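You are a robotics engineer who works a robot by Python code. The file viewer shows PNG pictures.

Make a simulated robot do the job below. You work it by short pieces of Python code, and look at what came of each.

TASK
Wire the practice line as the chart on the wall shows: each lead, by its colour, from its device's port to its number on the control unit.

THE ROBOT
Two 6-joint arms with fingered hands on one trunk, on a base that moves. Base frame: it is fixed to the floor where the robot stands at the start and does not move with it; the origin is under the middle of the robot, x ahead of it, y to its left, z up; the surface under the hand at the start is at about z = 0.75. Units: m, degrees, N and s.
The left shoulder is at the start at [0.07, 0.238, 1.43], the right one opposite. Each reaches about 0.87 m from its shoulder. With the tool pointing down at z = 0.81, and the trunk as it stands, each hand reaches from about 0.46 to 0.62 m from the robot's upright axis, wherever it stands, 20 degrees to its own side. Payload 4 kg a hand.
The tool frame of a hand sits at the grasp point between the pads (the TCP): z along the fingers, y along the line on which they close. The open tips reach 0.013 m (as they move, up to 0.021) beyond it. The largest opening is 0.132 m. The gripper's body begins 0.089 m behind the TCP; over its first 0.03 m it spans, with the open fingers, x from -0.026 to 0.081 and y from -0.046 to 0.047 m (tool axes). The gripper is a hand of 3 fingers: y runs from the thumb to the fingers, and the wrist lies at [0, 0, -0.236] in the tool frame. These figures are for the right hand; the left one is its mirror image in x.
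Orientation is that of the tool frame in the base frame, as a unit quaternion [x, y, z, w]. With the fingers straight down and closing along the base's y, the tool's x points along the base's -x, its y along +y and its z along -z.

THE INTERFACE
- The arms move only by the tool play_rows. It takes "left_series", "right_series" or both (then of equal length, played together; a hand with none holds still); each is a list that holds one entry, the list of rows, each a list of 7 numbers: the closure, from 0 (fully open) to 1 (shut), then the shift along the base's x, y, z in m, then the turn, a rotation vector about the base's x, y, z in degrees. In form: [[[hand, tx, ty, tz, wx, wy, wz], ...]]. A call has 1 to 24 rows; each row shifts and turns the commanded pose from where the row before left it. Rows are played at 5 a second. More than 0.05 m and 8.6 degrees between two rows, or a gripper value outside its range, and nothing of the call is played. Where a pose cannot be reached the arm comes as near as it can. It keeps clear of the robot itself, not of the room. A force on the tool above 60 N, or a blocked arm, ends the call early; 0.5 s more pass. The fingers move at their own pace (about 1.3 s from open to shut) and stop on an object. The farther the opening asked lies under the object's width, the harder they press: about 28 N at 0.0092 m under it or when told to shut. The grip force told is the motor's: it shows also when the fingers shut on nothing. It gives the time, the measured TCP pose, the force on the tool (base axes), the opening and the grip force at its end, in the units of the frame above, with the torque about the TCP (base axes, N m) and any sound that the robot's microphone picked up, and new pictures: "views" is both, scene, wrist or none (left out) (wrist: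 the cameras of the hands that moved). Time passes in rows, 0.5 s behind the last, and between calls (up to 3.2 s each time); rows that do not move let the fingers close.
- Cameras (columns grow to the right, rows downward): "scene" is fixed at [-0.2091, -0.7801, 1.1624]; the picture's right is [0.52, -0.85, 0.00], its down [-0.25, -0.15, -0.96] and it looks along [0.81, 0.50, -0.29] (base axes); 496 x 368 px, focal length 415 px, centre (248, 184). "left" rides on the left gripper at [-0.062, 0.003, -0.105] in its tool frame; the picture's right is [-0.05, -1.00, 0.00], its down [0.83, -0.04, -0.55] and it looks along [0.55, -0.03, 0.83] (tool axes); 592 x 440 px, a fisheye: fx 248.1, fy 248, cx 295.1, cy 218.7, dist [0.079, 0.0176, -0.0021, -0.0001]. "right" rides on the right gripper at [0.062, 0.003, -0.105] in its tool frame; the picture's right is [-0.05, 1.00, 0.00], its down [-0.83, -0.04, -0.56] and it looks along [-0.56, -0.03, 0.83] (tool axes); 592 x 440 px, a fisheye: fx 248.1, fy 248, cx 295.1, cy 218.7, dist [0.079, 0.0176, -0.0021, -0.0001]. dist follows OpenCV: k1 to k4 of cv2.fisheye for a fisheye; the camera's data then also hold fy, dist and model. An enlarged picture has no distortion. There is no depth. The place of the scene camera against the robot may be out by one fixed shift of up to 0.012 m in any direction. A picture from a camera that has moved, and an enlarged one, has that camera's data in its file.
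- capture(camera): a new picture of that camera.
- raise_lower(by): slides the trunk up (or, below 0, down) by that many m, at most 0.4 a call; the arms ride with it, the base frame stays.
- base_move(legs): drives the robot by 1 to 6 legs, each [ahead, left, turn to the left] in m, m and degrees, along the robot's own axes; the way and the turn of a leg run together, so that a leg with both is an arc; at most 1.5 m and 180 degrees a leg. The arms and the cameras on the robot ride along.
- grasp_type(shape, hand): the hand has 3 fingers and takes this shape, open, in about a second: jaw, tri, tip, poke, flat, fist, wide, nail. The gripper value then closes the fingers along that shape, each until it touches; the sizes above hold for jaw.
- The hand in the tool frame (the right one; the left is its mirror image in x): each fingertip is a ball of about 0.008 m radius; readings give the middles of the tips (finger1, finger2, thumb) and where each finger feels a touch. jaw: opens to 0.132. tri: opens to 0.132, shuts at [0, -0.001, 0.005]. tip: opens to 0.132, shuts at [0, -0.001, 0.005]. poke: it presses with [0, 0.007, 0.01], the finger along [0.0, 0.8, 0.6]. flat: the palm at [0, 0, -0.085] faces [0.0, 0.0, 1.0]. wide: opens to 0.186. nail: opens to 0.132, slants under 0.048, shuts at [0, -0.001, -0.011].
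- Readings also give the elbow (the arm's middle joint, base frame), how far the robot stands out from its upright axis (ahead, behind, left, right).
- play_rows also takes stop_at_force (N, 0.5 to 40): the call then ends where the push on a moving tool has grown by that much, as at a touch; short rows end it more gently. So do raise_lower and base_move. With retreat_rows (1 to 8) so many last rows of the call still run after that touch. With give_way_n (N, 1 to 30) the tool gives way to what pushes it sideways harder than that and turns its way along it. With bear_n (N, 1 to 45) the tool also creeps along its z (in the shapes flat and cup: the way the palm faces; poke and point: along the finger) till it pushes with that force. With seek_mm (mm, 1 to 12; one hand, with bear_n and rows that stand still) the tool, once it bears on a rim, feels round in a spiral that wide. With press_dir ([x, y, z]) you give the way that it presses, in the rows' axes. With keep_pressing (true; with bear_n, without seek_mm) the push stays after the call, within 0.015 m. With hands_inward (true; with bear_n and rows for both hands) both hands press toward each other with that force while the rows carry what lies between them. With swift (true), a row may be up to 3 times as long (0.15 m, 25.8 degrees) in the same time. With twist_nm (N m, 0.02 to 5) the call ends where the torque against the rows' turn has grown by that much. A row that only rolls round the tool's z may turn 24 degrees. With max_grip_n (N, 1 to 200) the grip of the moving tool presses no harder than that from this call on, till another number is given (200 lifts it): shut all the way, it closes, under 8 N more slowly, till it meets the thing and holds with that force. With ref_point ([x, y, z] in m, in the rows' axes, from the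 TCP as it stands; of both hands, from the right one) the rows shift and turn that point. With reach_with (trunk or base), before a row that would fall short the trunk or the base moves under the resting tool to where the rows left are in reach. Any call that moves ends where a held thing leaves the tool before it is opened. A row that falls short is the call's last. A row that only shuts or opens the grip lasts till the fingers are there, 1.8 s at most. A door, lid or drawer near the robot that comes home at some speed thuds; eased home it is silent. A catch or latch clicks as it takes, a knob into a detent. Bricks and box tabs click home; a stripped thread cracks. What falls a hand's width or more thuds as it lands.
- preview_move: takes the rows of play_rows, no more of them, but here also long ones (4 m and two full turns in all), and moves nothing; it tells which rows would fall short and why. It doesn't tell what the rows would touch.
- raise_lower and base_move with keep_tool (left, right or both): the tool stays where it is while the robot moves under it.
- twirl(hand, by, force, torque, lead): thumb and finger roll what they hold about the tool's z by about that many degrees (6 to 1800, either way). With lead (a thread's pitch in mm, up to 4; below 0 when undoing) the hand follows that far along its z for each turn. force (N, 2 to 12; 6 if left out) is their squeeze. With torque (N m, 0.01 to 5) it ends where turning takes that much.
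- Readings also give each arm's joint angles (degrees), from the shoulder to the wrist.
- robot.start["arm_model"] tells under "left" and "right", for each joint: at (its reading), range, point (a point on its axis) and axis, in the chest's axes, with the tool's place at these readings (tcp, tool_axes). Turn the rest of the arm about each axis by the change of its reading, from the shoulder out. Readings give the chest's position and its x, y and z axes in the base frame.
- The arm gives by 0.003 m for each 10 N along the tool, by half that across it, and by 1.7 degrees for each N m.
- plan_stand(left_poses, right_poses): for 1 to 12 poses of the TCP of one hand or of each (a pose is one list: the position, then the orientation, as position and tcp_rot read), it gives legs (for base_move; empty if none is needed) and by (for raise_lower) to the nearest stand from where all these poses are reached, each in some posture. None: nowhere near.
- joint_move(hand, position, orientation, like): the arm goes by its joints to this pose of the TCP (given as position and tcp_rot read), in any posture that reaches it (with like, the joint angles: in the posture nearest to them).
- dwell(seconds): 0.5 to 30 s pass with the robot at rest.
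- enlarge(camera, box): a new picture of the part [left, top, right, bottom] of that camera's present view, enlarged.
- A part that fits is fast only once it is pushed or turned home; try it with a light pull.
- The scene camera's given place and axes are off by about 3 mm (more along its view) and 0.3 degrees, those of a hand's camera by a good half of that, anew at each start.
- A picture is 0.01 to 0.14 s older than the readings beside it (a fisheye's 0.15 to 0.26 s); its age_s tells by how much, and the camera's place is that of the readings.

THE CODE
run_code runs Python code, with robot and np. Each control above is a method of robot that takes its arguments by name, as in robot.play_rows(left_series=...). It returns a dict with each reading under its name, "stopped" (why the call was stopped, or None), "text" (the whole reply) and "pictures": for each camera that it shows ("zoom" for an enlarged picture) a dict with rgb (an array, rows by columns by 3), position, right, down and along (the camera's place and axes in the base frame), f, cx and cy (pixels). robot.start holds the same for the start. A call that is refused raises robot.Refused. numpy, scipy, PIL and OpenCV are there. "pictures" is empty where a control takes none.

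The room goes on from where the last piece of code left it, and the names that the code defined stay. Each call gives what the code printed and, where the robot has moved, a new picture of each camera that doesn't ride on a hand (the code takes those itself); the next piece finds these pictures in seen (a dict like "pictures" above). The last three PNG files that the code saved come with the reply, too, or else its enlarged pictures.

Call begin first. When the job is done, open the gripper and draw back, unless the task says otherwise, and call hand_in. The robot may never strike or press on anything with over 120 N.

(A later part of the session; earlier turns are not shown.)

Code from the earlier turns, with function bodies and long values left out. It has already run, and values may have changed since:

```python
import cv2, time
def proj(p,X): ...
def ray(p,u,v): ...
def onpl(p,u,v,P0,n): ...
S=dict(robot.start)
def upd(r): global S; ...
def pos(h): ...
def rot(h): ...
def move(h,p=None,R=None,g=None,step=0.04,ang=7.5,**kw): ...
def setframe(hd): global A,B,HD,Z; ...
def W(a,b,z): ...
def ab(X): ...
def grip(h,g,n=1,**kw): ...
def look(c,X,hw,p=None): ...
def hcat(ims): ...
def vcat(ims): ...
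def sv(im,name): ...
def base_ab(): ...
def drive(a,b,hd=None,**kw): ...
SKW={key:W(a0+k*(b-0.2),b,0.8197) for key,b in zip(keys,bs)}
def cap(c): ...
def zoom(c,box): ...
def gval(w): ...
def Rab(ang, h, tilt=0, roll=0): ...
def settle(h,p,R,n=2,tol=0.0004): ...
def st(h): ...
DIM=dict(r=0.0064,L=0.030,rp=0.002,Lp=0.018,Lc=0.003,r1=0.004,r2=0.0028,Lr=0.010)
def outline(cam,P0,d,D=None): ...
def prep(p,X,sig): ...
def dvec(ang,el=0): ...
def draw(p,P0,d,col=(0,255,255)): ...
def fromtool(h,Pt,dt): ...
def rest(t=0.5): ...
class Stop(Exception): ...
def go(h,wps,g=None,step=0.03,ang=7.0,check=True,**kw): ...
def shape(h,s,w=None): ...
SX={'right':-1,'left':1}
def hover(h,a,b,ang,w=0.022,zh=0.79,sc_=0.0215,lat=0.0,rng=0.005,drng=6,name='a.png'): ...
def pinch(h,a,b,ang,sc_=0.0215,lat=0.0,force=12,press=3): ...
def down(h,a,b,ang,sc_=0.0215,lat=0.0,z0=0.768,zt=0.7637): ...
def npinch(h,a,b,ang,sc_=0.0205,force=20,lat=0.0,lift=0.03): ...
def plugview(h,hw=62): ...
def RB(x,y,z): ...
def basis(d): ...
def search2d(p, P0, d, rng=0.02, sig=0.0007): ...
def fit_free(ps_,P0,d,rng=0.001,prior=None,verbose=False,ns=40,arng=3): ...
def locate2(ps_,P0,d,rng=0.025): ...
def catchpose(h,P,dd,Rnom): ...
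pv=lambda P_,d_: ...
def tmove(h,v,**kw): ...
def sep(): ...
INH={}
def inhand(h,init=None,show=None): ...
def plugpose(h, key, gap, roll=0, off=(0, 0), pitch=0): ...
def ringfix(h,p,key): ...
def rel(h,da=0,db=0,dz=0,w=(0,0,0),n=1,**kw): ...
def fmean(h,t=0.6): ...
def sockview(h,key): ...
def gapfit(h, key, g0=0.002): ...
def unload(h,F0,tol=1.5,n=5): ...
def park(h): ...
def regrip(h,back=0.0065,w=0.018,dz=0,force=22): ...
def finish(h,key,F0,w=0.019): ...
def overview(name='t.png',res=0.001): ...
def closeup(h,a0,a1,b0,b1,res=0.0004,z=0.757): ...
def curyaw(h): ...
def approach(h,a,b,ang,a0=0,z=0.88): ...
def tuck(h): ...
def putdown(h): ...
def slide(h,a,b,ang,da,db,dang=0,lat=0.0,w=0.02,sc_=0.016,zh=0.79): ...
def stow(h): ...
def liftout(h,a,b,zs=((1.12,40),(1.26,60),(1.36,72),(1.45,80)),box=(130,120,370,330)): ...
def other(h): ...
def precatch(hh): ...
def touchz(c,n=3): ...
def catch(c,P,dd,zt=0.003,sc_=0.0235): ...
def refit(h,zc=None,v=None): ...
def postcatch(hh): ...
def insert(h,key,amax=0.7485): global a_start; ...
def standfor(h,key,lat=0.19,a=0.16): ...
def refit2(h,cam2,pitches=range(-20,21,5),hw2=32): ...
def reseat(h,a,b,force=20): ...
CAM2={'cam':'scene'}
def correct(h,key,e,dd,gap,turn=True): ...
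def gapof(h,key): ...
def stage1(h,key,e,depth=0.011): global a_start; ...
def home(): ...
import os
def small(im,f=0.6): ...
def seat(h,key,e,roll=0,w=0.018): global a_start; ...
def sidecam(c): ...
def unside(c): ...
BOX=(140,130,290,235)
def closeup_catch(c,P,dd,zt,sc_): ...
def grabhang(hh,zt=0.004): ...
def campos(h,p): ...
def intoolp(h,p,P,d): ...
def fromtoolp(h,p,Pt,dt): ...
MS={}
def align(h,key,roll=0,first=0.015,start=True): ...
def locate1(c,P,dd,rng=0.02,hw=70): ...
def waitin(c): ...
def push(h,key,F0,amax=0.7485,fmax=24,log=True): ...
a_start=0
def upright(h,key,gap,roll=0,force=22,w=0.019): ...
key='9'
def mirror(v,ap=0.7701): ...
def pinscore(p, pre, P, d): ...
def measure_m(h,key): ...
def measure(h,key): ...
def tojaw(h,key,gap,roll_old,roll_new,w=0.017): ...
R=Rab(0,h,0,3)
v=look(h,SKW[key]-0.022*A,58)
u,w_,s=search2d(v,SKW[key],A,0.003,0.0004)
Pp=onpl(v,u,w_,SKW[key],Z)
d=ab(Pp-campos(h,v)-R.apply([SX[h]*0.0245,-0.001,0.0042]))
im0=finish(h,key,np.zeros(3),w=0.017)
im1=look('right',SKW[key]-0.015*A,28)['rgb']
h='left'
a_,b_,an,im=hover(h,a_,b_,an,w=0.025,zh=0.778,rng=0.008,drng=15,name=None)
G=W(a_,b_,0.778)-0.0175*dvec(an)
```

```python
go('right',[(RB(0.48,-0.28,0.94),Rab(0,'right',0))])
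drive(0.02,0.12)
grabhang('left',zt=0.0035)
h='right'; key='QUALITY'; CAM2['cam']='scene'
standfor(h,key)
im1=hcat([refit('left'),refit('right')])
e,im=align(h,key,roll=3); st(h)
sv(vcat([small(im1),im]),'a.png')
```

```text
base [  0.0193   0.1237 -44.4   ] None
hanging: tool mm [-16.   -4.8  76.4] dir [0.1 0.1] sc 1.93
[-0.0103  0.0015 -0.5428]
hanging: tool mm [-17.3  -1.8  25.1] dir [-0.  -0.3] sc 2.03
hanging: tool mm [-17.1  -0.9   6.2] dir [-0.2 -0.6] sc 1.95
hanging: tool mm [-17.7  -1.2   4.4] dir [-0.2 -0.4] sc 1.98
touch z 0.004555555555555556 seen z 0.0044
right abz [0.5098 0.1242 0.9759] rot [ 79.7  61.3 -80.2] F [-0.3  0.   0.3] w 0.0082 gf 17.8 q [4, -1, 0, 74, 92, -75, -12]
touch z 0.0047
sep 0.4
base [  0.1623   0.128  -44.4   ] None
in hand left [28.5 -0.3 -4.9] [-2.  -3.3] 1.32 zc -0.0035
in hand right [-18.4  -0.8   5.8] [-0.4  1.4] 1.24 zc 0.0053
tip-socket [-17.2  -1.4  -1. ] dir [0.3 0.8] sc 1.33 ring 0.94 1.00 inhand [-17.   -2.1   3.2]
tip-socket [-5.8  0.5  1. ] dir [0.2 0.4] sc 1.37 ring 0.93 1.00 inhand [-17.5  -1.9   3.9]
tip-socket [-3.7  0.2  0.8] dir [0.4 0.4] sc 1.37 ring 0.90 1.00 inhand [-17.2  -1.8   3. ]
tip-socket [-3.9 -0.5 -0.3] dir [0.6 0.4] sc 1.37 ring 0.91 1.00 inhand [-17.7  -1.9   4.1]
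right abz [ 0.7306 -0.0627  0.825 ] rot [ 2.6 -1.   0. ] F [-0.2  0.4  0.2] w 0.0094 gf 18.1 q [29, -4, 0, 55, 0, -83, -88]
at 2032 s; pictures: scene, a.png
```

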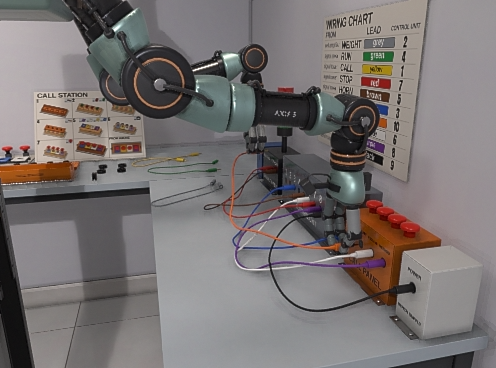

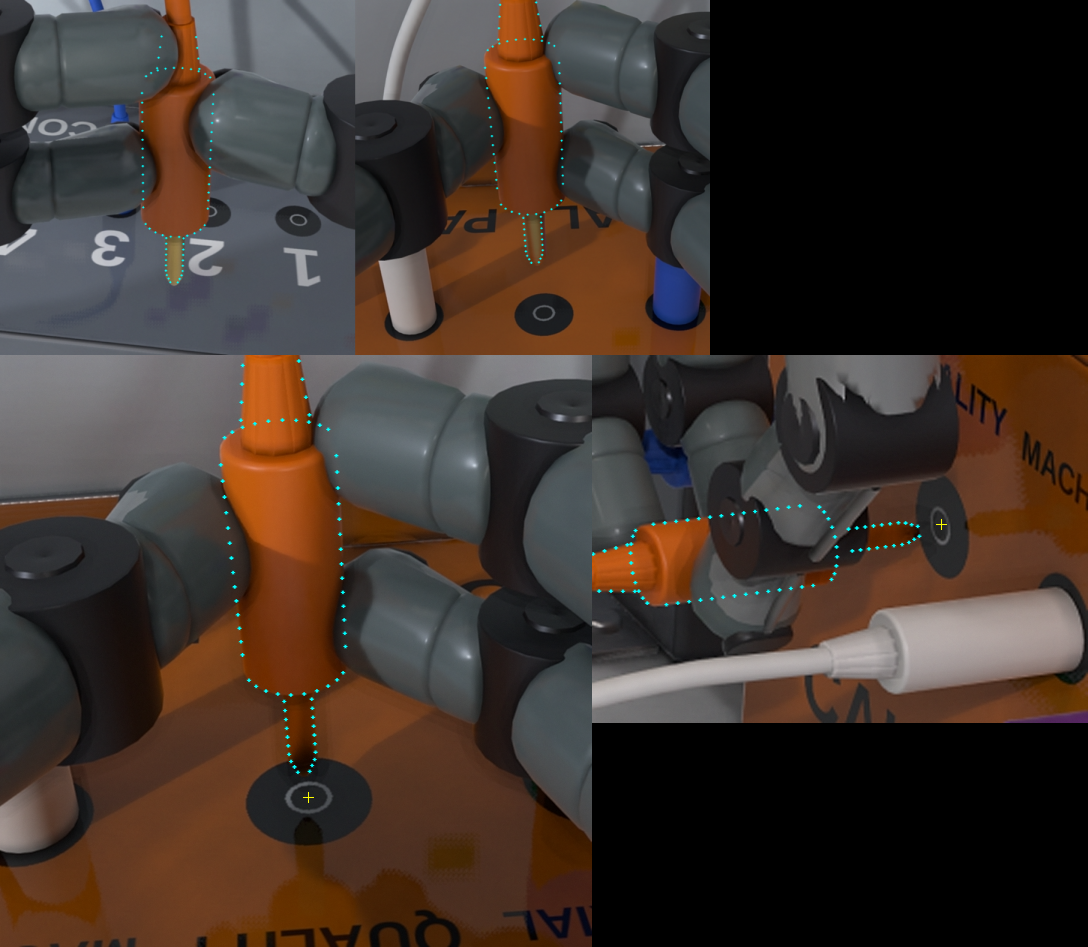

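```python
_rest=rest
def rest(t=0.5):
    r=upd(robot.dwell(seconds=t))
    for l in r['text'].split('\n'):
        if 'heard' in l: print('  >>',l)
    return r
def tojaw(h,key,gap,roll_new,w=0.0175):
    grip(h,gval(0.018),2)
    d=ab(-rot(h).apply([0,0,1.]))*0.03; r=rel(h,d[0]-0.003,d[1],d[2],n=6,stop_at_force=5)
    R=Rab(0,h,0,roll_new); G=SKW[key]-gap*A-R.apply([SX[h]*0.0240,-0.001,0.0042])
    go(h,[(G-0.03*A+0.075*Z,R)],step=0.015)
    shape(h,'jaw',w)
    G1=G-R.apply([0,0,0.022]); go(h,[(G1,R)],step=0.015); rest(); settle(h,G1,R,n=2,tol=0.001)
    r=move(h,G,R,step=0.003,stop_at_force=4); rest()
    if r['stopped']: sv(sockview(h,key),'a.png'); raise Stop('touched')
    grip(h,1.0,1,max_grip_n=5); print('touch z',touchz(h,2)); grip(h,1.0,2,max_grip_n=20); rest(); st(h)
def seat_nail(h,key,e,roll_new):
    global a_start
    F0,gap=stage1(h,key,e)
    if gap>0.0095: sv(sockview(h,key),'a.png'); raise Stop('not entered')
    tojaw(h,key,gap,roll_new)
    a_start=0; sn=push(h,key,F0,amax=0.7505,fmax=27)
    if not sn: sv(sockview(h,key),'a.png'); raise Stop('no snap')
    return finish(h,key,F0,w=0.017)
im0=seat(h,key,e,roll=3,w=0.018)
go('right',[(RB(0.50,-0.22,0.95),Rab(0,'right',10))],g=0)
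h='left'; key='10'
standfor(h,key,lat=0.235,a=0.155); sidecam('right')
im1=refit2(h,'right',pitches=range(-10,11,4))
CAM2['cam']='mirror'
e,im=align(h,key,roll=13,first=0.010); st(h)
sv(vcat([small(im0),hcat([small(im1),im])]),'a.png')
```

```text
735.4 [-1  0  0]; 738.2 [-1 -1  1]; 741.5 [-2  0  1]; 744.0 [-3  0  1]; 745.8 [-3 -1  0];
snapped False
gap about 0.007
touch z 0.004333333333333334
right abz [ 0.7396 -0.0622  0.8232] rot [ 3.  -0.   0.1] F [0.1 0.4 0.5] w 0.007 gf 22.1 q [32, -4, 0, 50, 0, -82, -88]
 740.0 [-2  0  1]; 739.0 [-8 -1  4]; 739.2 [-9 -2  3]; 740.8 [-12  -1   2]; 742.1 [-14  -1   2]; 742.4 [-18  -1   4];  >> heard: snap
 746.9 [-14  -1   1];
snapped True
unloaded [-4.9 -0.  -0.4] [ 0.746  -0.0627  0.825 ]
pull: moved -0.8 mm, F [ 3.4 -1.5 -4. ]
base [  0.1586  -0.1626 -42.9   ] None
in hand left [25.2 -1.  -6.7] [-2.1 -2.2] 1.33
tip-socket [-9.8  1.5 -2.3] dir [-0.8  0.1] sc 1.39 ring 0.95 mirror 1.19 shift -1.9 inhand [23.8 -0.8 -8. ]
tip-socket [-5.8  0.9  0.6] dir [-0.5 -0.3] sc 1.32 ring 0.94 mirror 1.40 shift 0.1 inhand [24.2 -1.1 -8.1]
tip-socket [-4.5  0.7  1.2] dir [-0.6 -0.2] sc 1.35 ring 0.88 mirror 1.58 shift 0.1 inhand [24.2 -0.7 -7.9]
tip-socket [-3.   0.4  0.9] dir [-0.5  0.2] sc 1.36 ring 0.73 mirror 1.72 shift 0.3 inhand [24.7 -1.2 -7.9]
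tip-socket [-2.7 -0.2 -0. ] dir [-0.7  0.2] sc 1.35 ring 0.79 mirror 1.83 shift 0.4 inhand [24.9 -1.2 -7.5]
left abz [0.7245 0.0589 0.8147] rot [13.1  2.8 -2. ] F [-0.8  0.4 -0.8] w 0.002 gf 18.3 q [36, -8, 0, 40, -20, -80, -84]
at 2089 s; pictures: scene, a.png
```

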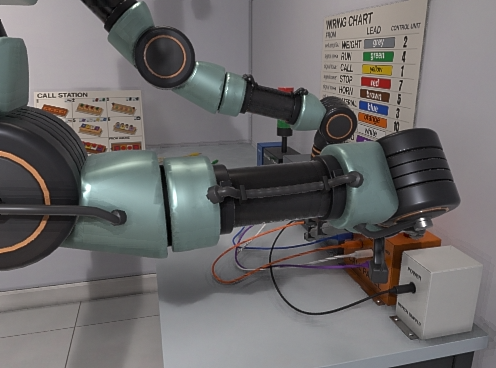

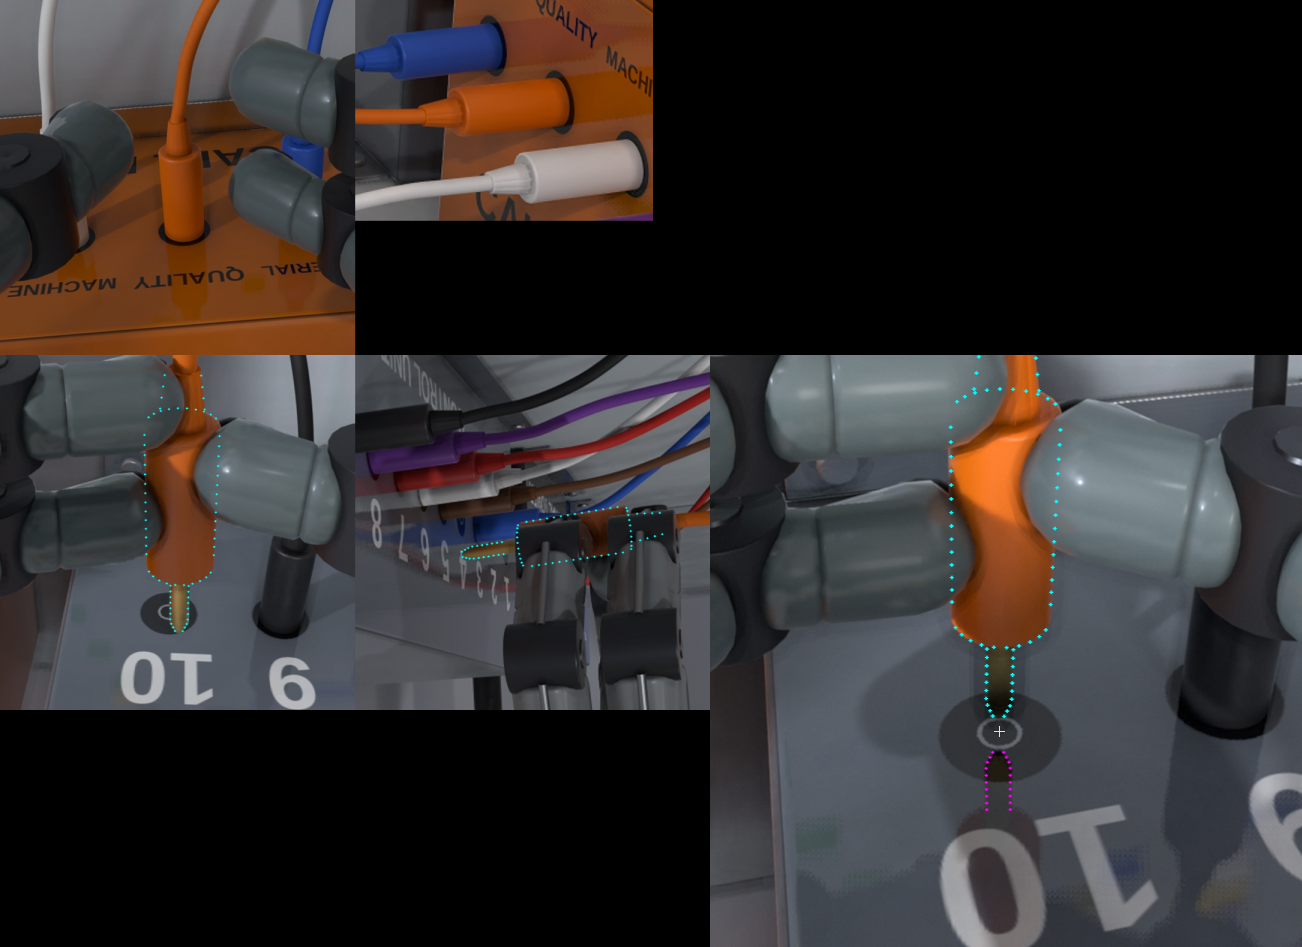

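```python
print(h, key, CAM2, S['time'])
rest(); st('left'); st('right'); print(S['left_shape'],S['right_shape'],base_ab())
e,dd,im=measure(h,key)
sv(im,'a.png')
```

```text
left 10 {'cam': 'mirror'} 2089.2
left abz [0.7244 0.059  0.8146] rot [13.3  2.7 -2. ] F [-0.4 -0.8 -0.1] w 0.002 gf 17.7 q [36, -8, 0, 40, -20, -80, -84]
right abz [ 0.6868 -0.2065  0.9182] rot [ 33.6 -48.1  63.9] F [0.7 1.  0. ] w 0.1322 gf 0.0 q [7, 0, 0, 85, 53, -73, -166]
nail jaw [  0.1586  -0.1626 -42.9   ]
tip-socket [-2.8 -0.  -0.1] dir [-0.8  0.3] sc 1.35 ring 0.82 mirror 1.83 shift -0.0 inhand [24.7 -1.  -7.3]
at 2090 s; pictures: scene, a.png
```

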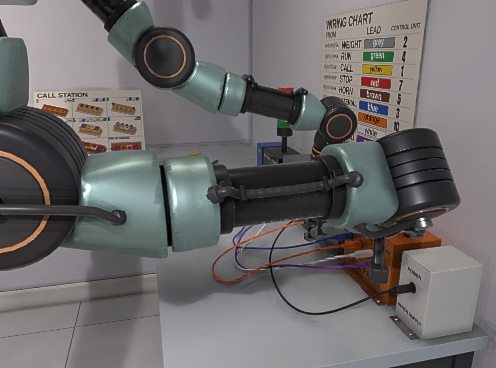

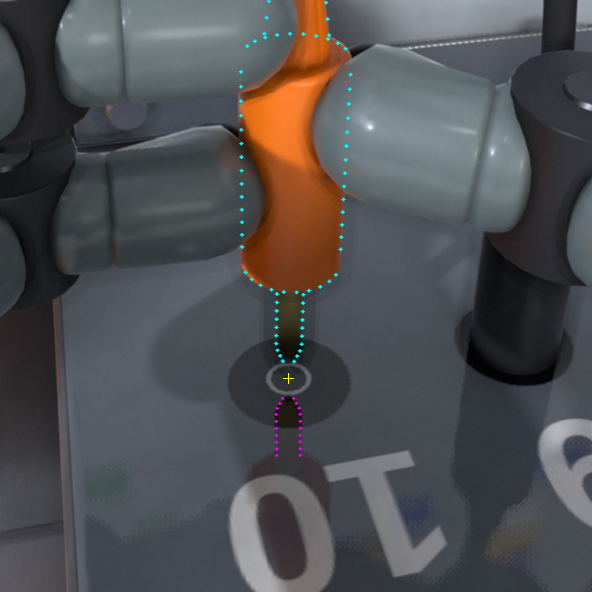

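```python
im0=seat_nail(h,key,e,2)
im1=look('right',SKW[key]-0.015*A,28)['rgb']
unside('right'); home()
drive(0.06,0.30)
grip('left',0); go('left',[(W(0.56,0.55,0.95),Rab(0,'left',0))]); rest()
sv(hcat([vcat([small(im0[:,:592]),small(im1)]),closeup('left',0.37,0.72,0.38,0.70,res=0.00045)]),'a.png')
```

```text
726.6 [-2  0  0]; 730.5 [1 0 1]; 733.4 [-3  2  0]; 735.7 [-3  1  1]; 739.1 [-4  1  1];
snapped False
gap about 0.0062
touch z 0.004916666666666666
left abz [0.7388 0.057  0.8226] rot [2.1 0.1 0.1] F [-0.3  0.6  0.1] w 0.0066 gf 20.7 q [35, -4, 0, 45, -6, -80, -88]
 739.6 [-4  0  0]; 740.6 [-8  1  3]; 740.8 [-12   2   3]; 741.3 [-11   1   2]; 741.8 [-15   1   2]; 743.1 [-18   2   4];  >> heard: snap
 747.5 [-13   1   1];
snapped True
unloaded [-3.   0.2 -0.5] [0.7475 0.0582 0.8242]
pull: moved -0.8 mm, F [ 3.9  1.3 -1.8]
base [  0.0659   0.3076 -44.1   ] None
at 2148 s; pictures: scene, a.png
```

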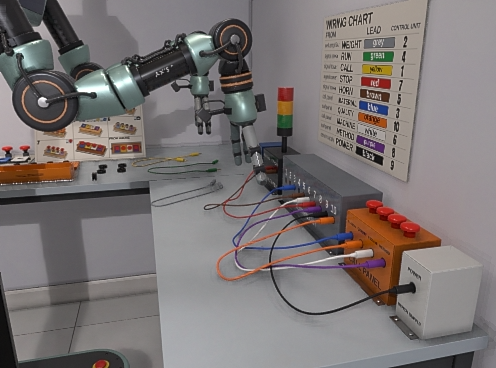

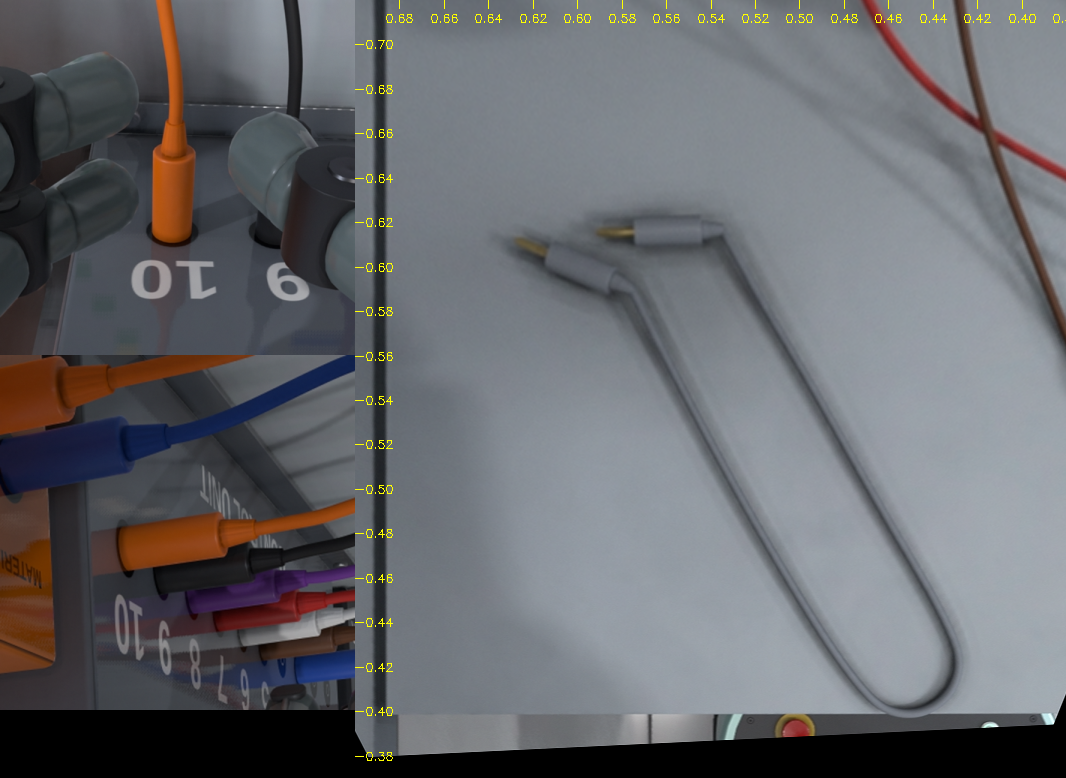

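```python
h='left'
drive(0.12,0.31)
shape(h,'nail',0.024)
approach(h,0.616,0.573,91,z=0.87)
a_,b_,an,im=hover(h,0.616,0.573,91,w=0.024,zh=0.778,rng=0.005,drng=6,name=None)
sv(small(hcat([im,cap(h)['rgb']]),0.8),'a.png')
```

```text
base [  0.1183   0.3065 -44.2   ] None
fit 0.6167 0.5741 91.3 1.29
at 2159 s; pictures: scene, a.png
```

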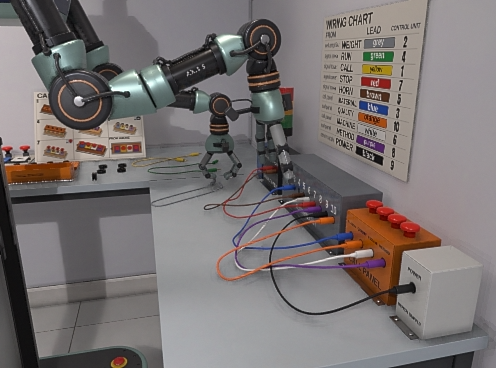

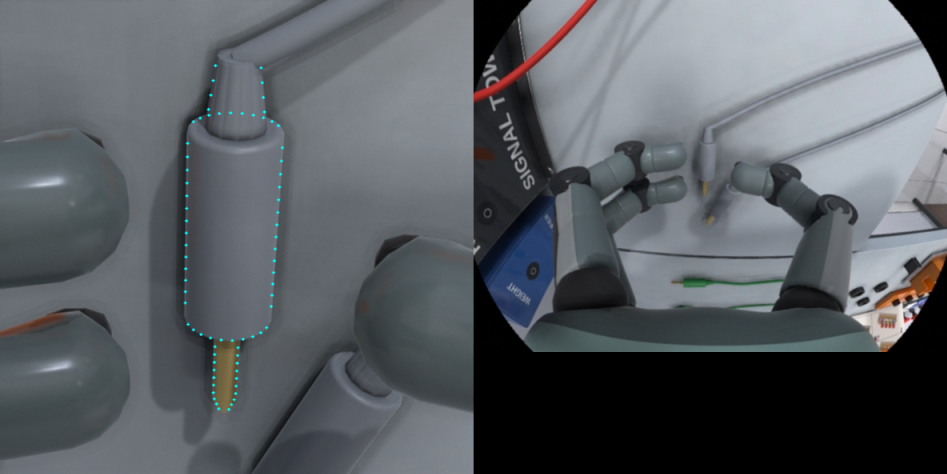

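```python
npinch(h,a_,b_,an,sc_=0.0175,force=18)
go(h,[(W(0.63,0.56,0.84),Rab(60,h,0)),(W(0.64,0.56,0.93),Rab(15,h,12))],step=0.015,ang=6,stop_at_force=4)
drive(0.02,0.32,keep_tool='left',stop_at_force=5)
liftout(h,0.58,0.56,zs=((1.12,42),(1.46,80)),box=BOX)
drive(0.02,0.40)
P=precatch('left')
P,dd,im=locate1('right',P,-Z,0.025,75); print(ab(P-pos('left')))
sv(small(im,0.8),'a.png')
```

```text
left abz [0.6167 0.5561 0.7471] rot [ 0.2  0.1 91.1] F [0.8 0.2 1.6] w 0.024 gf 0.1 q [19, 1, 0, 56, 1, -75, 0]
xy err mm [-0.8 -0.6]
left abz [0.6187 0.5566 0.7465] rot [ 0.2  0.1 91.1] F [1.1 0.6 1.6] w 0.0089 gf 5.4 q [19, 1, 0, 55, 1, -75, 0]
left abz [0.618  0.5573 0.7748] rot [ 0.3  0.3 91.3] F [0.1 0.4 0.3] w 0.0068 gf 18.5 q [17, 1, 0, 64, 1, -81, 0]
[[-0.0122, 0.0101, -0.0115], [0.0117, 0.0107, -0.0113], [-0.0001, -0.0134, -0.012]] [[-0.012, 0.0044, -0.0098], [0.0115, 0.0053, -0.0094], [-0.0001, -0.0066, -0.0107]]
base [  0.0166   0.3191 -44.2   ] None
left abz [0.583  0.5591 1.4606] rot [  0.2 -79.9   0. ] F [-0.8  0.5 -0.3] w 0.0064 gf 18.3 q [45, 1, 0, 139, 1, -104, -90]
base [  0.0197   0.3984 -44.1   ] None
hanging: tool mm [-21.1  10.7  75.3] dir [-0.1 -0.2] sc 1.15
[ 0.0029  0.0036 -0.5464]
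at 2221 s; pictures: scene, a.png
```

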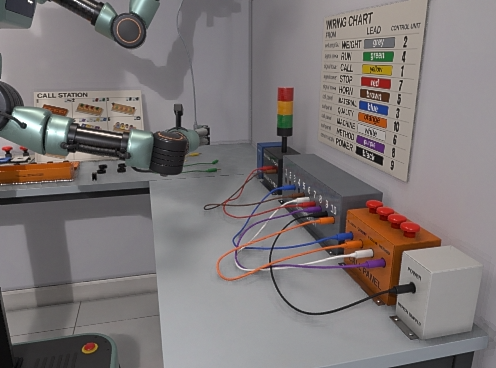

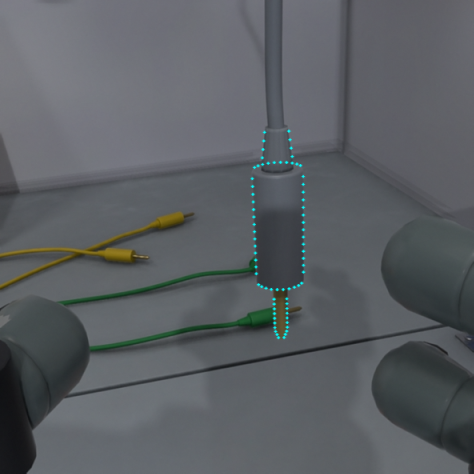

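```python
catch('right',P,dd,zt=0.0035,sc_=0.0178)
postcatch('left')
h='right'; key='2'; CAM2['cam']='scene'
drive(0.03,0.51)
standfor(h,key,lat=0.185,a=0.155)
im1=hcat([refit('left'),refit('right')])
CAM2['cam']='mirror'
e,im=align(h,key,roll=0,first=0.010); st(h)
sv(hcat([small(im1),im]),'a.png')
```

```text
hanging: tool mm [-17.3  -1.4  27. ] dir [-0.  -0.5] sc 1.15
hanging: tool mm [-17.7  -1.8   5.8] dir [-0.1 -0.6] sc 1.24
hanging: tool mm [-17.1  -1.5   4.2] dir [-0.1 -0.6] sc 1.26
touch z 0.005511111111111112 seen z 0.0042
hanging: tool mm [-16.9  -1.    8.3] dir [ 0.7 -1.7] sc 1.26
hanging: tool mm [-18.    0.4   5.8] dir [ 0.8 -1.8] sc 1.23
hanging: tool mm [-18.6  -1.3   4.7] dir [ 0.6 -1.8] sc 1.26
hanging: tool mm [-18.   -1.2   2.8] dir [ 0.6 -1.9] sc 1.26
touch z 0.0050999999999999995 seen z 0.0028
right abz [0.5279 0.4026 0.9691] rot [ 80.   61.3 -80.2] F [-0.3 -0.6 -0.2] w 0.0065 gf 18.1 q [8, -2, 0, 69, 92, -75, -14]
touch z 0.004533333333333333
sep 0.4
base [  0.0367   0.5119 -44.6   ] None
base [  0.1534   0.5162 -44.4   ] None
in hand left [20.9 -1.3 -4.7] [-0.3 -1.3] 1.04 zc -0.0036
in hand right [-17.3   0.5   4.9] [-0.6 -0.2] 0.98 zc 0.0046
tip-socket [-10.5  -0.    4.8] dir [-0.7  0.4] sc 0.90 ring 0.95 mirror 0.69 shift -2.9 inhand [-17.1  -0.8   1.5]
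tip-socket [-3.6 -0.3 -2.7] dir [ 0.2 -0.4] sc 0.90 ring 0.92 mirror 1.48 shift 2.5 inhand [-18.9  -1.3   3.5]
tip-socket [-3.7  0.2 -0.4] dir [0.4 0.1] sc 0.88 ring 0.92 mirror 1.38 shift 0.9 inhand [-19.4  -1.4   4.2]
right abz [0.7291 0.3295 0.8249] rot [0.1 0.8 1.5] F [0.1 0.7 0.6] w 0.0065 gf 18.0 q [32, -5, 0, 50, -4, -83, -88]
at 2269 s; pictures: scene, a.png
```

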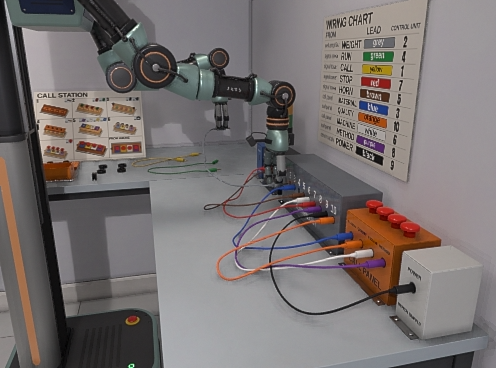

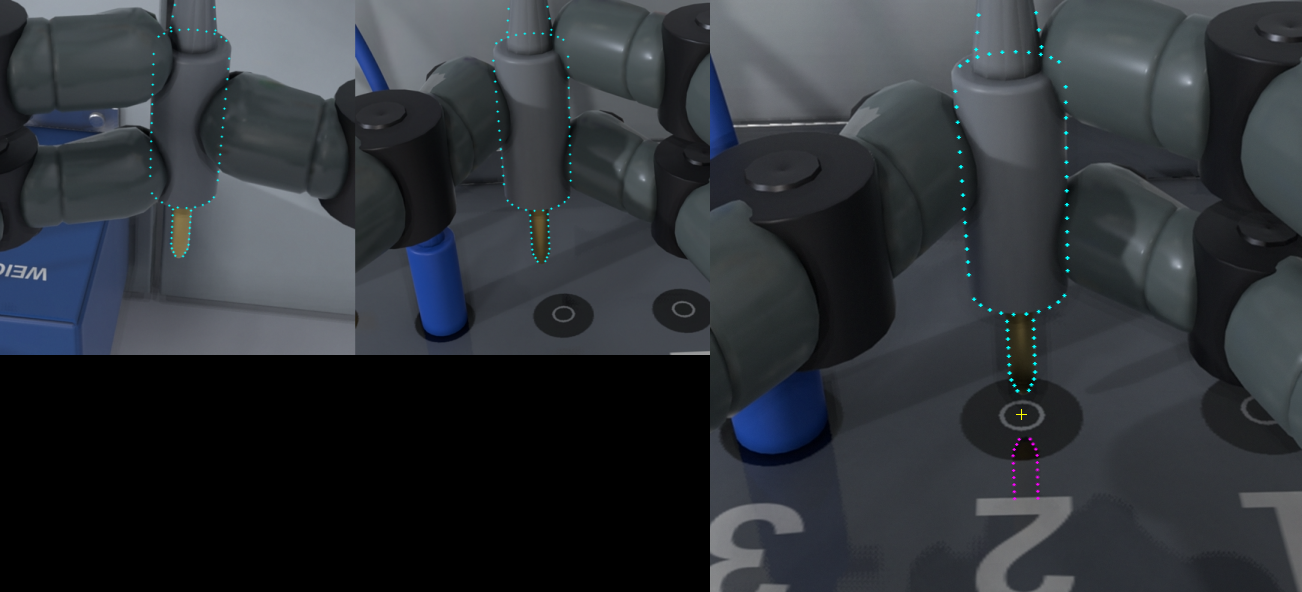

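```python
im0=seat(h,key,e,roll=0,w=0.017)
go('right',[(RB(0.50,-0.22,0.95),Rab(0,'right',10))],g=0)
h='left'; key='WEIGHT'
standfor(h,key,lat=0.19,a=0.16); sidecam('right')
im1=refit2(h,'right',pitches=range(-10,11,4))
e,im=align(h,key,roll=0); st(h)
sv(vcat([small(im0),im]),'a.png')
```

```text
732.0 [0 1 0]; 735.0 [0 1 0]; 738.9 [-2  1  1]; 740.8 [-5  1  0]; 742.8 [-3 -1  1]; 745.5 [-3  0  0];
snapped False
gap about 0.0057
touch z 0.005033333333333333
right abz [0.7408 0.3315 0.824 ] rot [-0.1  0.3  0. ] F [-1.1 -1.4 -0.2] w 0.0065 gf 21.5 q [35, -5, 0, 45, -4, -80, -86]
 740.5 [-5 -2  2]; 741.2 [-11  -1   1]; 741.6 [-12   0   1]; 742.6 [-16  -2   2]; 742.8 [-18  -1   2]; 744.1 [-18   0   2];  >> heard: snap
 747.7 [-16  -1   2];
snapped True
unloaded [-7.6  1.1 -0.7] [0.7486 0.3314 0.824 ]
pull: moved -0.9 mm, F [ 3.   0.5 -2.1]
base [  0.1641   0.4572 -44.3   ] None
in hand left [15.6 -2.  -6.4] [-0.1  0.7] 1.06
tip-socket [-12.8   0.3   1.1] dir [-0.1  0.3] sc 0.81 ring 0.96 0.92 inhand [17.1 -1.5 -7. ]
tip-socket [-5.2 -1.4 -0.2] dir [-0.1  0.2] sc 0.76 ring 0.94 0.93 inhand [17.1 -1.7 -7.1]
tip-socket [-2.6  0.7 -0. ] dir [-0.   0.4] sc 0.77 ring 0.78 0.89 inhand [17.1 -1.7 -7.2]
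tip-socket [-4.3  0.2 -0.1] dir [0.  0.5] sc 0.77 ring 0.90 0.92 inhand [17.4 -1.5 -6.9]
left abz [0.7301 0.6436 0.8135] rot [-0.2 -0.4 -0.2] F [-0.3 -0.4 -0.4] w 0.0041 gf 17.8 q [30, -5, 0, 51, -5, -81, -87]
at 2320 s; pictures: scene, a.png
```

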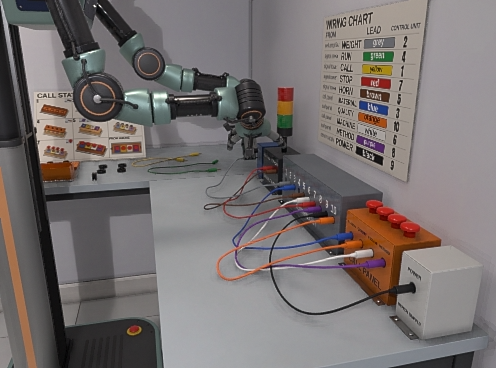

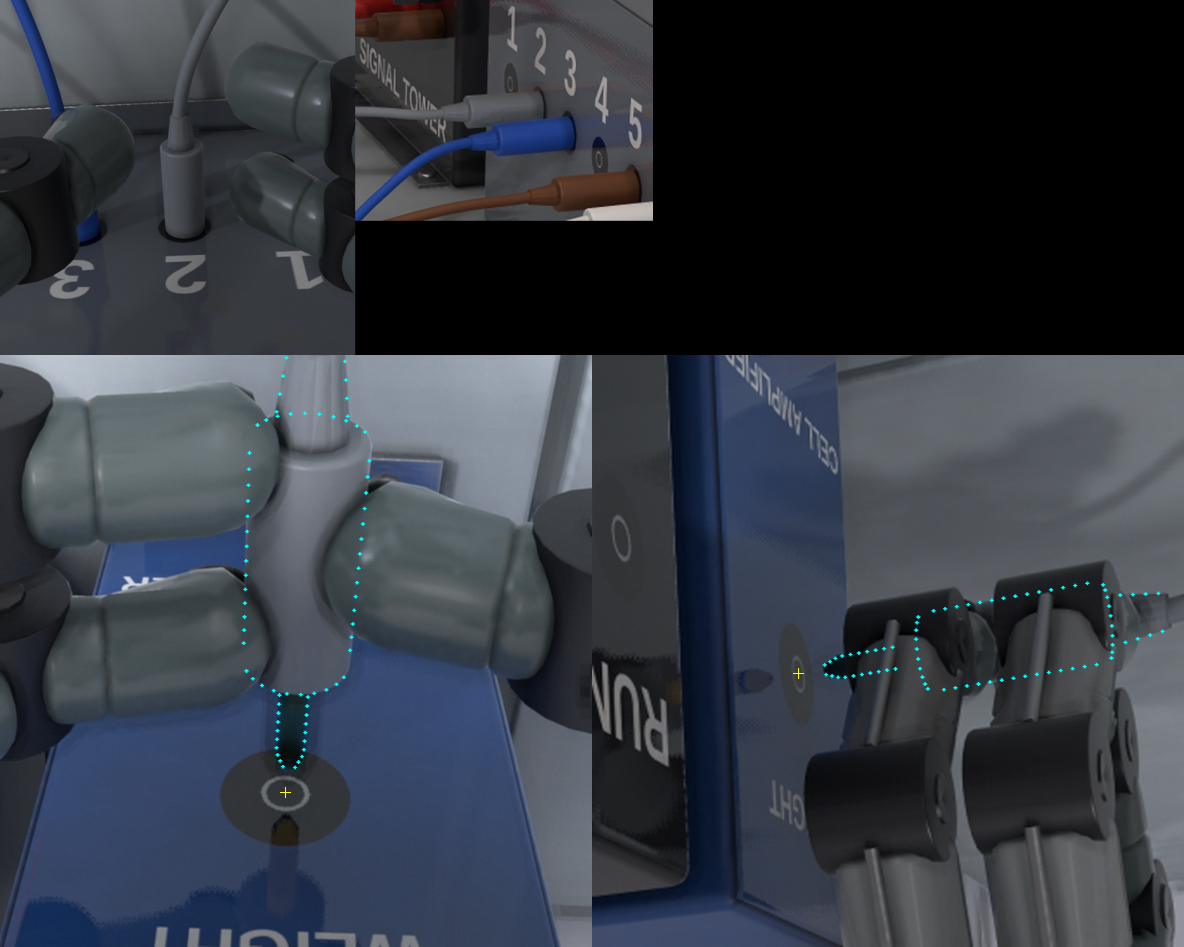

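```python
im0=seat_nail(h,key,e,0)
im1=look('right',SKW[key]-0.015*A,28)['rgb']
unside('right'); home()
drive(0.03,0.50)
grip('left',0); go('left',[(W(0.52,0.86,0.95),Rab(0,'left',0))]); rest()
sv(hcat([vcat([small(im0[:,:592]),small(im1)]),closeup('left',0.36,0.72,0.68,1.08,res=0.0005)]),'a.png')
```

```text
733.0 [0 0 0]; 735.9 [0 1 0]; 738.1 [0 0 0]; 738.7 [-3  0  0]; 740.1 [-4  0  0]; 745.9 [-3  0  1];
snapped False
gap about 0.0068
touch z 0.006333333333333334
left abz [0.7401 0.6466 0.8252] rot [0.1 0.1 0.3] F [-0.3  0.6  0.1] w 0.0056 gf 19.6 q [33, -5, 0, 48, -4, -82, -86]
 740.2 [-3  1  3]; 740.6 [-10   3   4]; 740.7 [-9  0  2]; 740.8 [-12   0   2]; 741.1 [-16   1   1]; 741.6 [-18   0   4];  >> heard: snap
 746.1 [-12   1   0];
snapped True
unloaded [-3.8 -0.9  0.2] [0.7459 0.6474 0.8263]
pull: moved -0.9 mm, F [3.6 0.2 0.4]
base [  0.037    0.4974 -44.1   ] None
at 2378 s; pictures: scene, a.png
```

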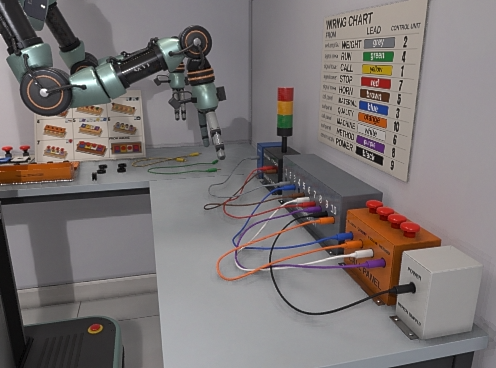

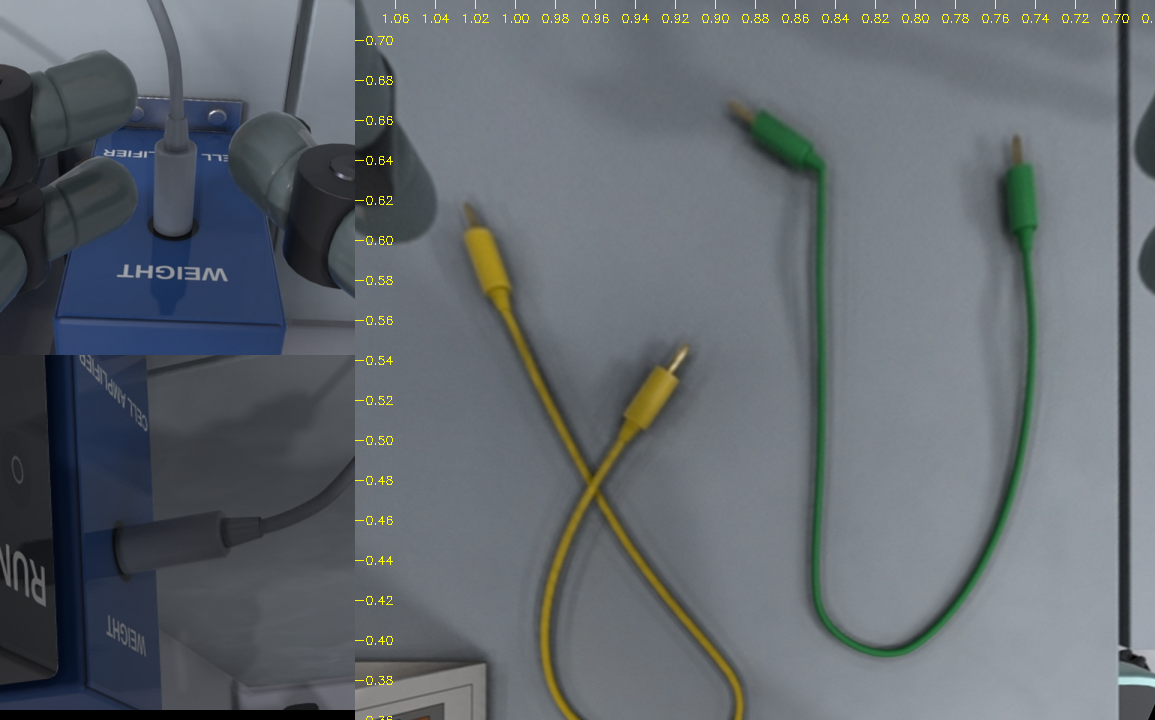

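```python
h='left'
shape(h,'nail',0.025)
go(h,[(W(0.517,0.934,0.86),Rab(-34,h))])
a_,b_,an,im=hover(h,0.5315,0.924,-34,w=0.025,zh=0.778,rng=0.005,drng=6,name=None)
sv(small(im),'a.png')
if abs(a_-0.5315)>0.006 or abs(b_-0.924)>0.006: raise Stop('fit')
npinch(h,a_,b_,an,sc_=0.0175,force=18)
go(h,[(W(0.53,0.94,0.86),Rab(-10,h,3)),(W(0.56,0.96,0.98),Rab(15,h,8)),(W(0.62,0.98,1.12),Rab(30,h,20)),(W(0.68,1.0,1.30),Rab(40,h,42)),(W(0.68,1.0,1.40),Rab(40,h,56)),(W(0.66,0.86,1.46),Rab(20,h,70)),(RB(0.58,0.25,1.47),Rab(0,h,80))],step=0.015,ang=5,stop_at_force=4)
rest(2); st(h)
sv(hcat([small(im),zoom('scene',BOX)['rgb']]),'a.png')
```

```text
fit 0.5335 0.9242 -34.3 2.01
left abz [0.5181 0.933  0.7462] rot [ -0.1  -0.  -34.2] F [-0.4  0.3  1.5] w 0.0255 gf 0.2 q [23, 20, 0, 43, 20, -69, -140]
xy err mm [-0.8 -0.7]
left abz [0.5182 0.9328 0.7457] rot [ -0.2  -0.2 -34.2] F [-0.  -0.1  2. ] w 0.0094 gf 4.8 q [23, 20, 0, 43, 20, -68, -140]
left abz [0.5181 0.9342 0.7759] rot [ -0.1  -0.  -34.2] F [ 0.6 -0.5 -0.2] w 0.0074 gf 17.6 q [20, 22, 0, 54, 21, -75, -138]
[[-0.0128, 0.0099, -0.0117], [0.0119, 0.0109, -0.0112], [0.0, -0.0127, -0.0131]] [[-0.0114, 0.0054, -0.0122], [0.0115, 0.0051, -0.0106], [-0.0004, -0.0066, -0.0121]]
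left abz [0.6157 0.75   1.4699] rot [  0.1 -79.9   0.4] F [-0.4 -0.8  0.5] w 0.0063 gf 18.0 q [48, 5, 0, 134, 4, -101, -86]
at 2437 s; pictures: scene, a.png
```

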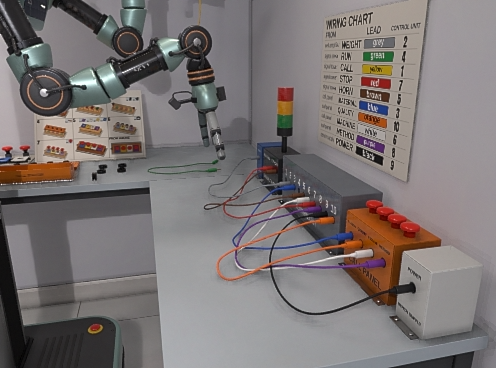

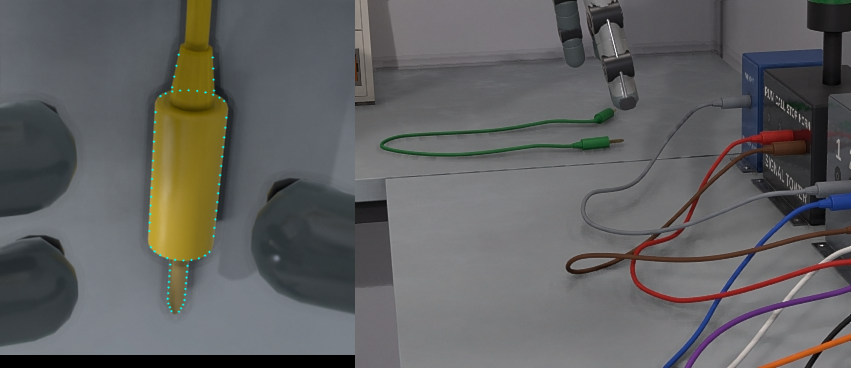

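```python
def measure_m(h,key):
    rest(); P,dd=fromtool(h,*INH[h])
    v=look(h,(P+SKW[key])/2-0.009*dd,68); v,sc=ringfix(h,v,key); P,dd=fromtoolp(h,v,*INH[h])
    u,w,s=search2d(v,P,dd,0.003,0.0004); P=v['position']+ray(v,u,w)*np.linalg.norm(P-v['position'])
    D0=np.linalg.norm(P-v['position']); d0=dd.copy()
    pv=lambda P_,d_: 0.05*((np.linalg.norm(P_-v['position'])-D0)*1000)**2+0.003*np.degrees(np.linalg.norm(np.cross(d_,d0)))**2
    P,dd,s=fit_free([v],P,dd,rng=0.0005,arng=1.0,prior=pv,ns=10)
    m=mirror(v); pre=prep(v,SKW[key],0.00025); tip=P+DIM['Lp']*dd; r_=tip-v['position']; r_/=np.linalg.norm(r_)
    ts=np.arange(-0.003,0.00301,0.0001); ss=np.array([pinscore(m,pre,P+t*r_,dd)-0.012*(t*1000)**2 for t in ts]); t=ts[np.argmax(ss)]
    if ss.max()<1.0 or (tip-SKW[key])@A<-0.0085: t=0.0
    P=P+t*r_; tip=P+DIM['Lp']*dd; e=ab(tip-SKW[key]); INH[h]=intoolp(h,v,P,dd)
    print('tip-socket',(e*1000).round(1),'dir',np.degrees(ab(dd)[1:]).round(1),'sc %.2f ring %.2f mirror %.2f shift %.1f'%(s,sc,ss.max(),t*1000),'inhand',(INH[h][0]*1000).round(1))
    im=draw(v,P,dd); X,_,_=outline(m['position'],P,dd)
    for u in proj(m,X[28:48]): cv2.circle(im,(int(u[0]*16),int(u[1]*16)),14,(255,0,255),-1,cv2.LINE_AA,4)
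    u=proj(v,SKW[key]); cv2.drawMarker(im,(int(u[0]),int(u[1])),(255,255,0),cv2.MARKER_CROSS,10,1)
    MS['ok']=sc>=0.6
    return e,dd,im
drive(0.02,0.42)
grabhang('left',zt=0.0035)
h='right'; key='1'
drive(0.03,0.54)
standfor(h,key,lat=0.182,a=0.15)
im1=hcat([refit('left'),refit('right')])
CAM2['cam']='mirror'
e,im=align(h,key,roll=0,first=0.010); st(h)
sv(hcat([small(im1),im]),'a.png')
```

```text
base [  0.0136   0.4231 -44.1   ] None
hanging: tool mm [-24.6  -9.5  92.7] dir [0.1 0. ] sc 1.89
[-0.0058  0.0188 -0.5508]
hanging: tool mm [-16.5  -0.5  25.1] dir [0.1 0.1] sc 1.98
hanging: tool mm [-15.9  -0.1   5.2] dir [0.1 0.1] sc 1.97
hanging: tool mm [-16.9   0.    4.5] dir [-0. -0.] sc 1.94
hanging: tool mm [-18.1  -1.    3.8] dir [0.2 0. ] sc 1.95
touch z 0.005066666666666667 seen z 0.0038
right abz [0.5063 0.4414 0.9676] rot [ 79.9  61.9 -80.3] F [-0.4 -0.3  0. ] w 0.0069 gf 18.0 q [5, -4, 0, 71, 90, -74, -14]
touch z 0.004716666666666667
sep 0.4
base [  0.0302   0.5353 -44.3   ] None
base [  0.1539   0.548  -44.5   ] None
in hand left [21.4 -0.7 -2.3] [ 0.1 -1.3] 1.25 zc -0.0013
in hand right [-18.    1.5   6.4] [0.4 3.7] 1.58 zc 0.005
tip-socket [-9.3 -0.6  0.7] dir [-0.  -0.7] sc 1.58 ring 0.95 mirror 0.59 shift 0.0 inhand [-18.7  -0.1   6. ]
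tip-socket [-6.4  0.  -0.2] dir [-0.1 -0.9] sc 1.56 ring 0.94 mirror 1.09 shift -0.7 inhand [-18.1  -0.    5.5]
tip-socket [-4.2 -0.1  0.1] dir [-0.1 -0.3] sc 1.54 ring 0.93 mirror 1.41 shift 0.3 inhand [-18.5   0.1   5.7]
right abz [0.7285 0.3637 0.8259] rot [-0.  -4.5 -0.2] F [ 0.   0.6 -0.7] w 0.0071 gf 18.5 q [27, -6, 0, 57, -6, -80, -86]
at 2496 s; pictures: scene, a.png
```

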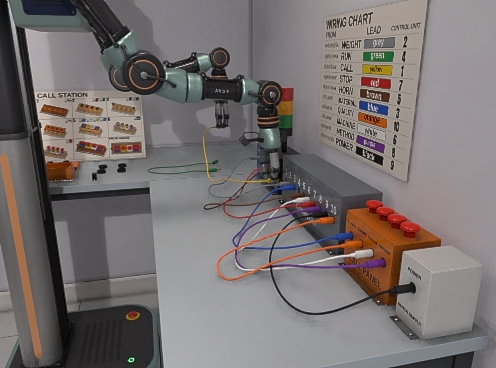

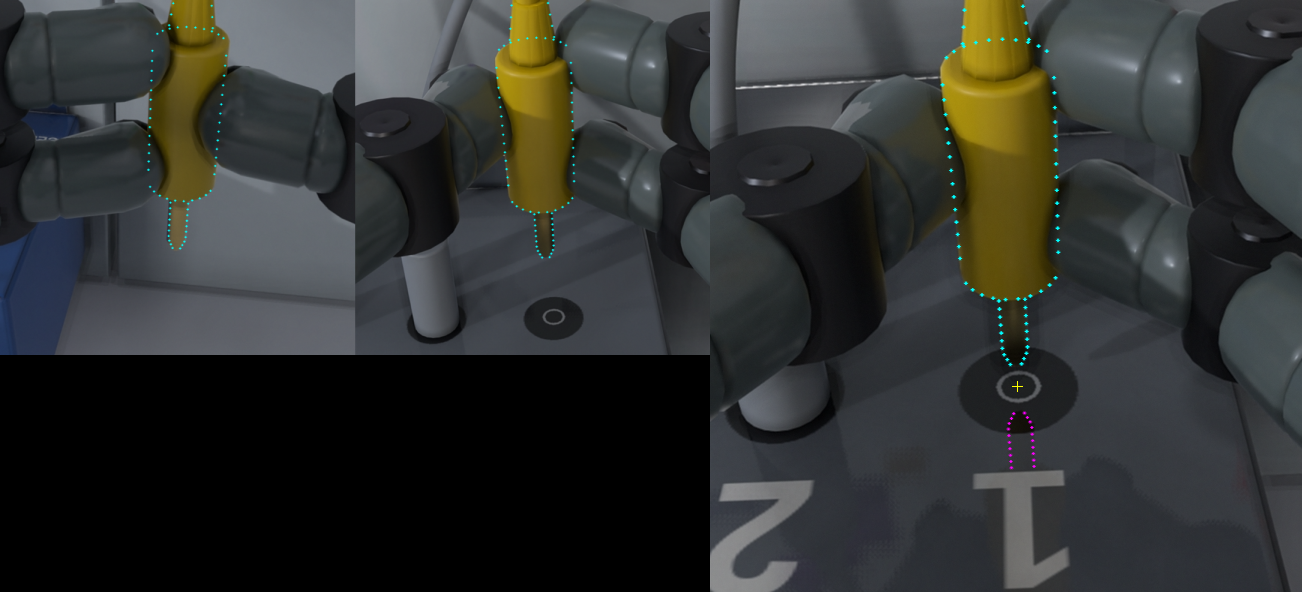

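```python
im0=seat(h,key,e,roll=0,w=0.017)
go('right',[(RB(0.50,-0.22,0.95),Rab(0,'right',10))],g=0)
go('left',[(RB(0.49,0.19,0.92),Rab(0,'left',0,-10))])
h='left'; key='CALL'
standfor(h,key,lat=0.19,a=0.16); sidecam('right')
im1=refit2(h,'right',pitches=range(-10,11,4))
e,im=align(h,key,roll=-16); st(h)
sv(vcat([small(im0),im]),'a.png')
```

```text
732.8 [-1 -1 -1]; 733.8 [-1 -1  0]; 739.3 [-3 -1  0]; 741.0 [-4 -1  0]; 743.7 [-4  0  1];
snapped False
gap about 0.0072
touch z 0.004849999999999999
right abz [0.7385 0.3657 0.8235] rot [-0.   0.1  0.3] F [-1.1  0.2  0.6] w 0.0063 gf 21.8 q [35, -6, 0, 44, -5, -80, -86]
 740.1 [-5 -1  0]; 742.3 [-9  0  0]; 742.5 [-11   0   0]; 742.4 [-13  -2   0]; 742.7 [-19  -1   3]; 743.1 [-22  -2   3];  >> heard: snap
 748.8 [-16  -1   0];
snapped True
unloaded [-4.  -0.9 -3.3] [0.7476 0.3643 0.8244]
pull: moved -1.2 mm, F [ 3.2 -1.2  0.2]
base [  0.1659   0.3406 -43.8   ] None
in hand left [18.6 -0.8 -3.6] [ 0.3 -0.3] 1.29
tip-socket [-16.5  -1.5   2.9] dir [-0.1 -0.3] sc 1.34 ring 0.96 0.92 inhand [17.8 -0.8 -6.1]
tip-socket [-5.3 -1.  -1.3] dir [-0.1 -0.4] sc 1.44 ring 0.91 0.90 inhand [17.  -0.9 -6.7]
tip-socket [-4.5 -0.3 -0.6] dir [-0.2 -0.4] sc 1.41 ring 0.91 0.91 inhand [16.8 -0.9 -6.6]
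tip-socket [-3.3 -0.8  0.1] dir [-0.2 -0.4] sc 1.41 ring 0.87 0.89 inhand [17.3 -0.9 -6.3]
tip-socket [-3.8  0.7 -0.1] dir [-0.1 -0.4] sc 1.43 ring 0.89 0.92 inhand [16.9 -0.8 -6.5]
tip-socket [-3.7 -0.5  0.5] dir [-0.2 -0.4] sc 1.42 ring 0.88 0.91 inhand [17.2 -1.  -6. ]
tip-socket [-3.5 -0.8 -0.1] dir [-0.1 -0.4] sc 1.43 ring 0.89 0.90 inhand [16.6 -0.9 -6.9]
tip-socket [-4.2  0.3 -0.8] dir [ 0.  -0.5] sc 1.42 ring 0.90 0.90 inhand [17.3 -1.  -6.1]
tip-socket [-3.9  0.7  0. ] dir [-0.1 -0.4] sc 1.42 ring 0.89 0.92 inhand [17.3 -0.9 -6.1]
Traceback (most recent call last):
  File "code129", line 8, in <module>
    e,im=align(h,key,roll=-16); st(h)
         ~~~~~^^^^^^^^^^^^^^^^
  File "code98", line 29, in align
    sv(im,'a.png'); raise Stop('not aligned')
                    ^^^^^^^^^^^^^^^^^^^^^^^^^
Stop: not aligned
at 2553 s; pictures: scene, a.png
```

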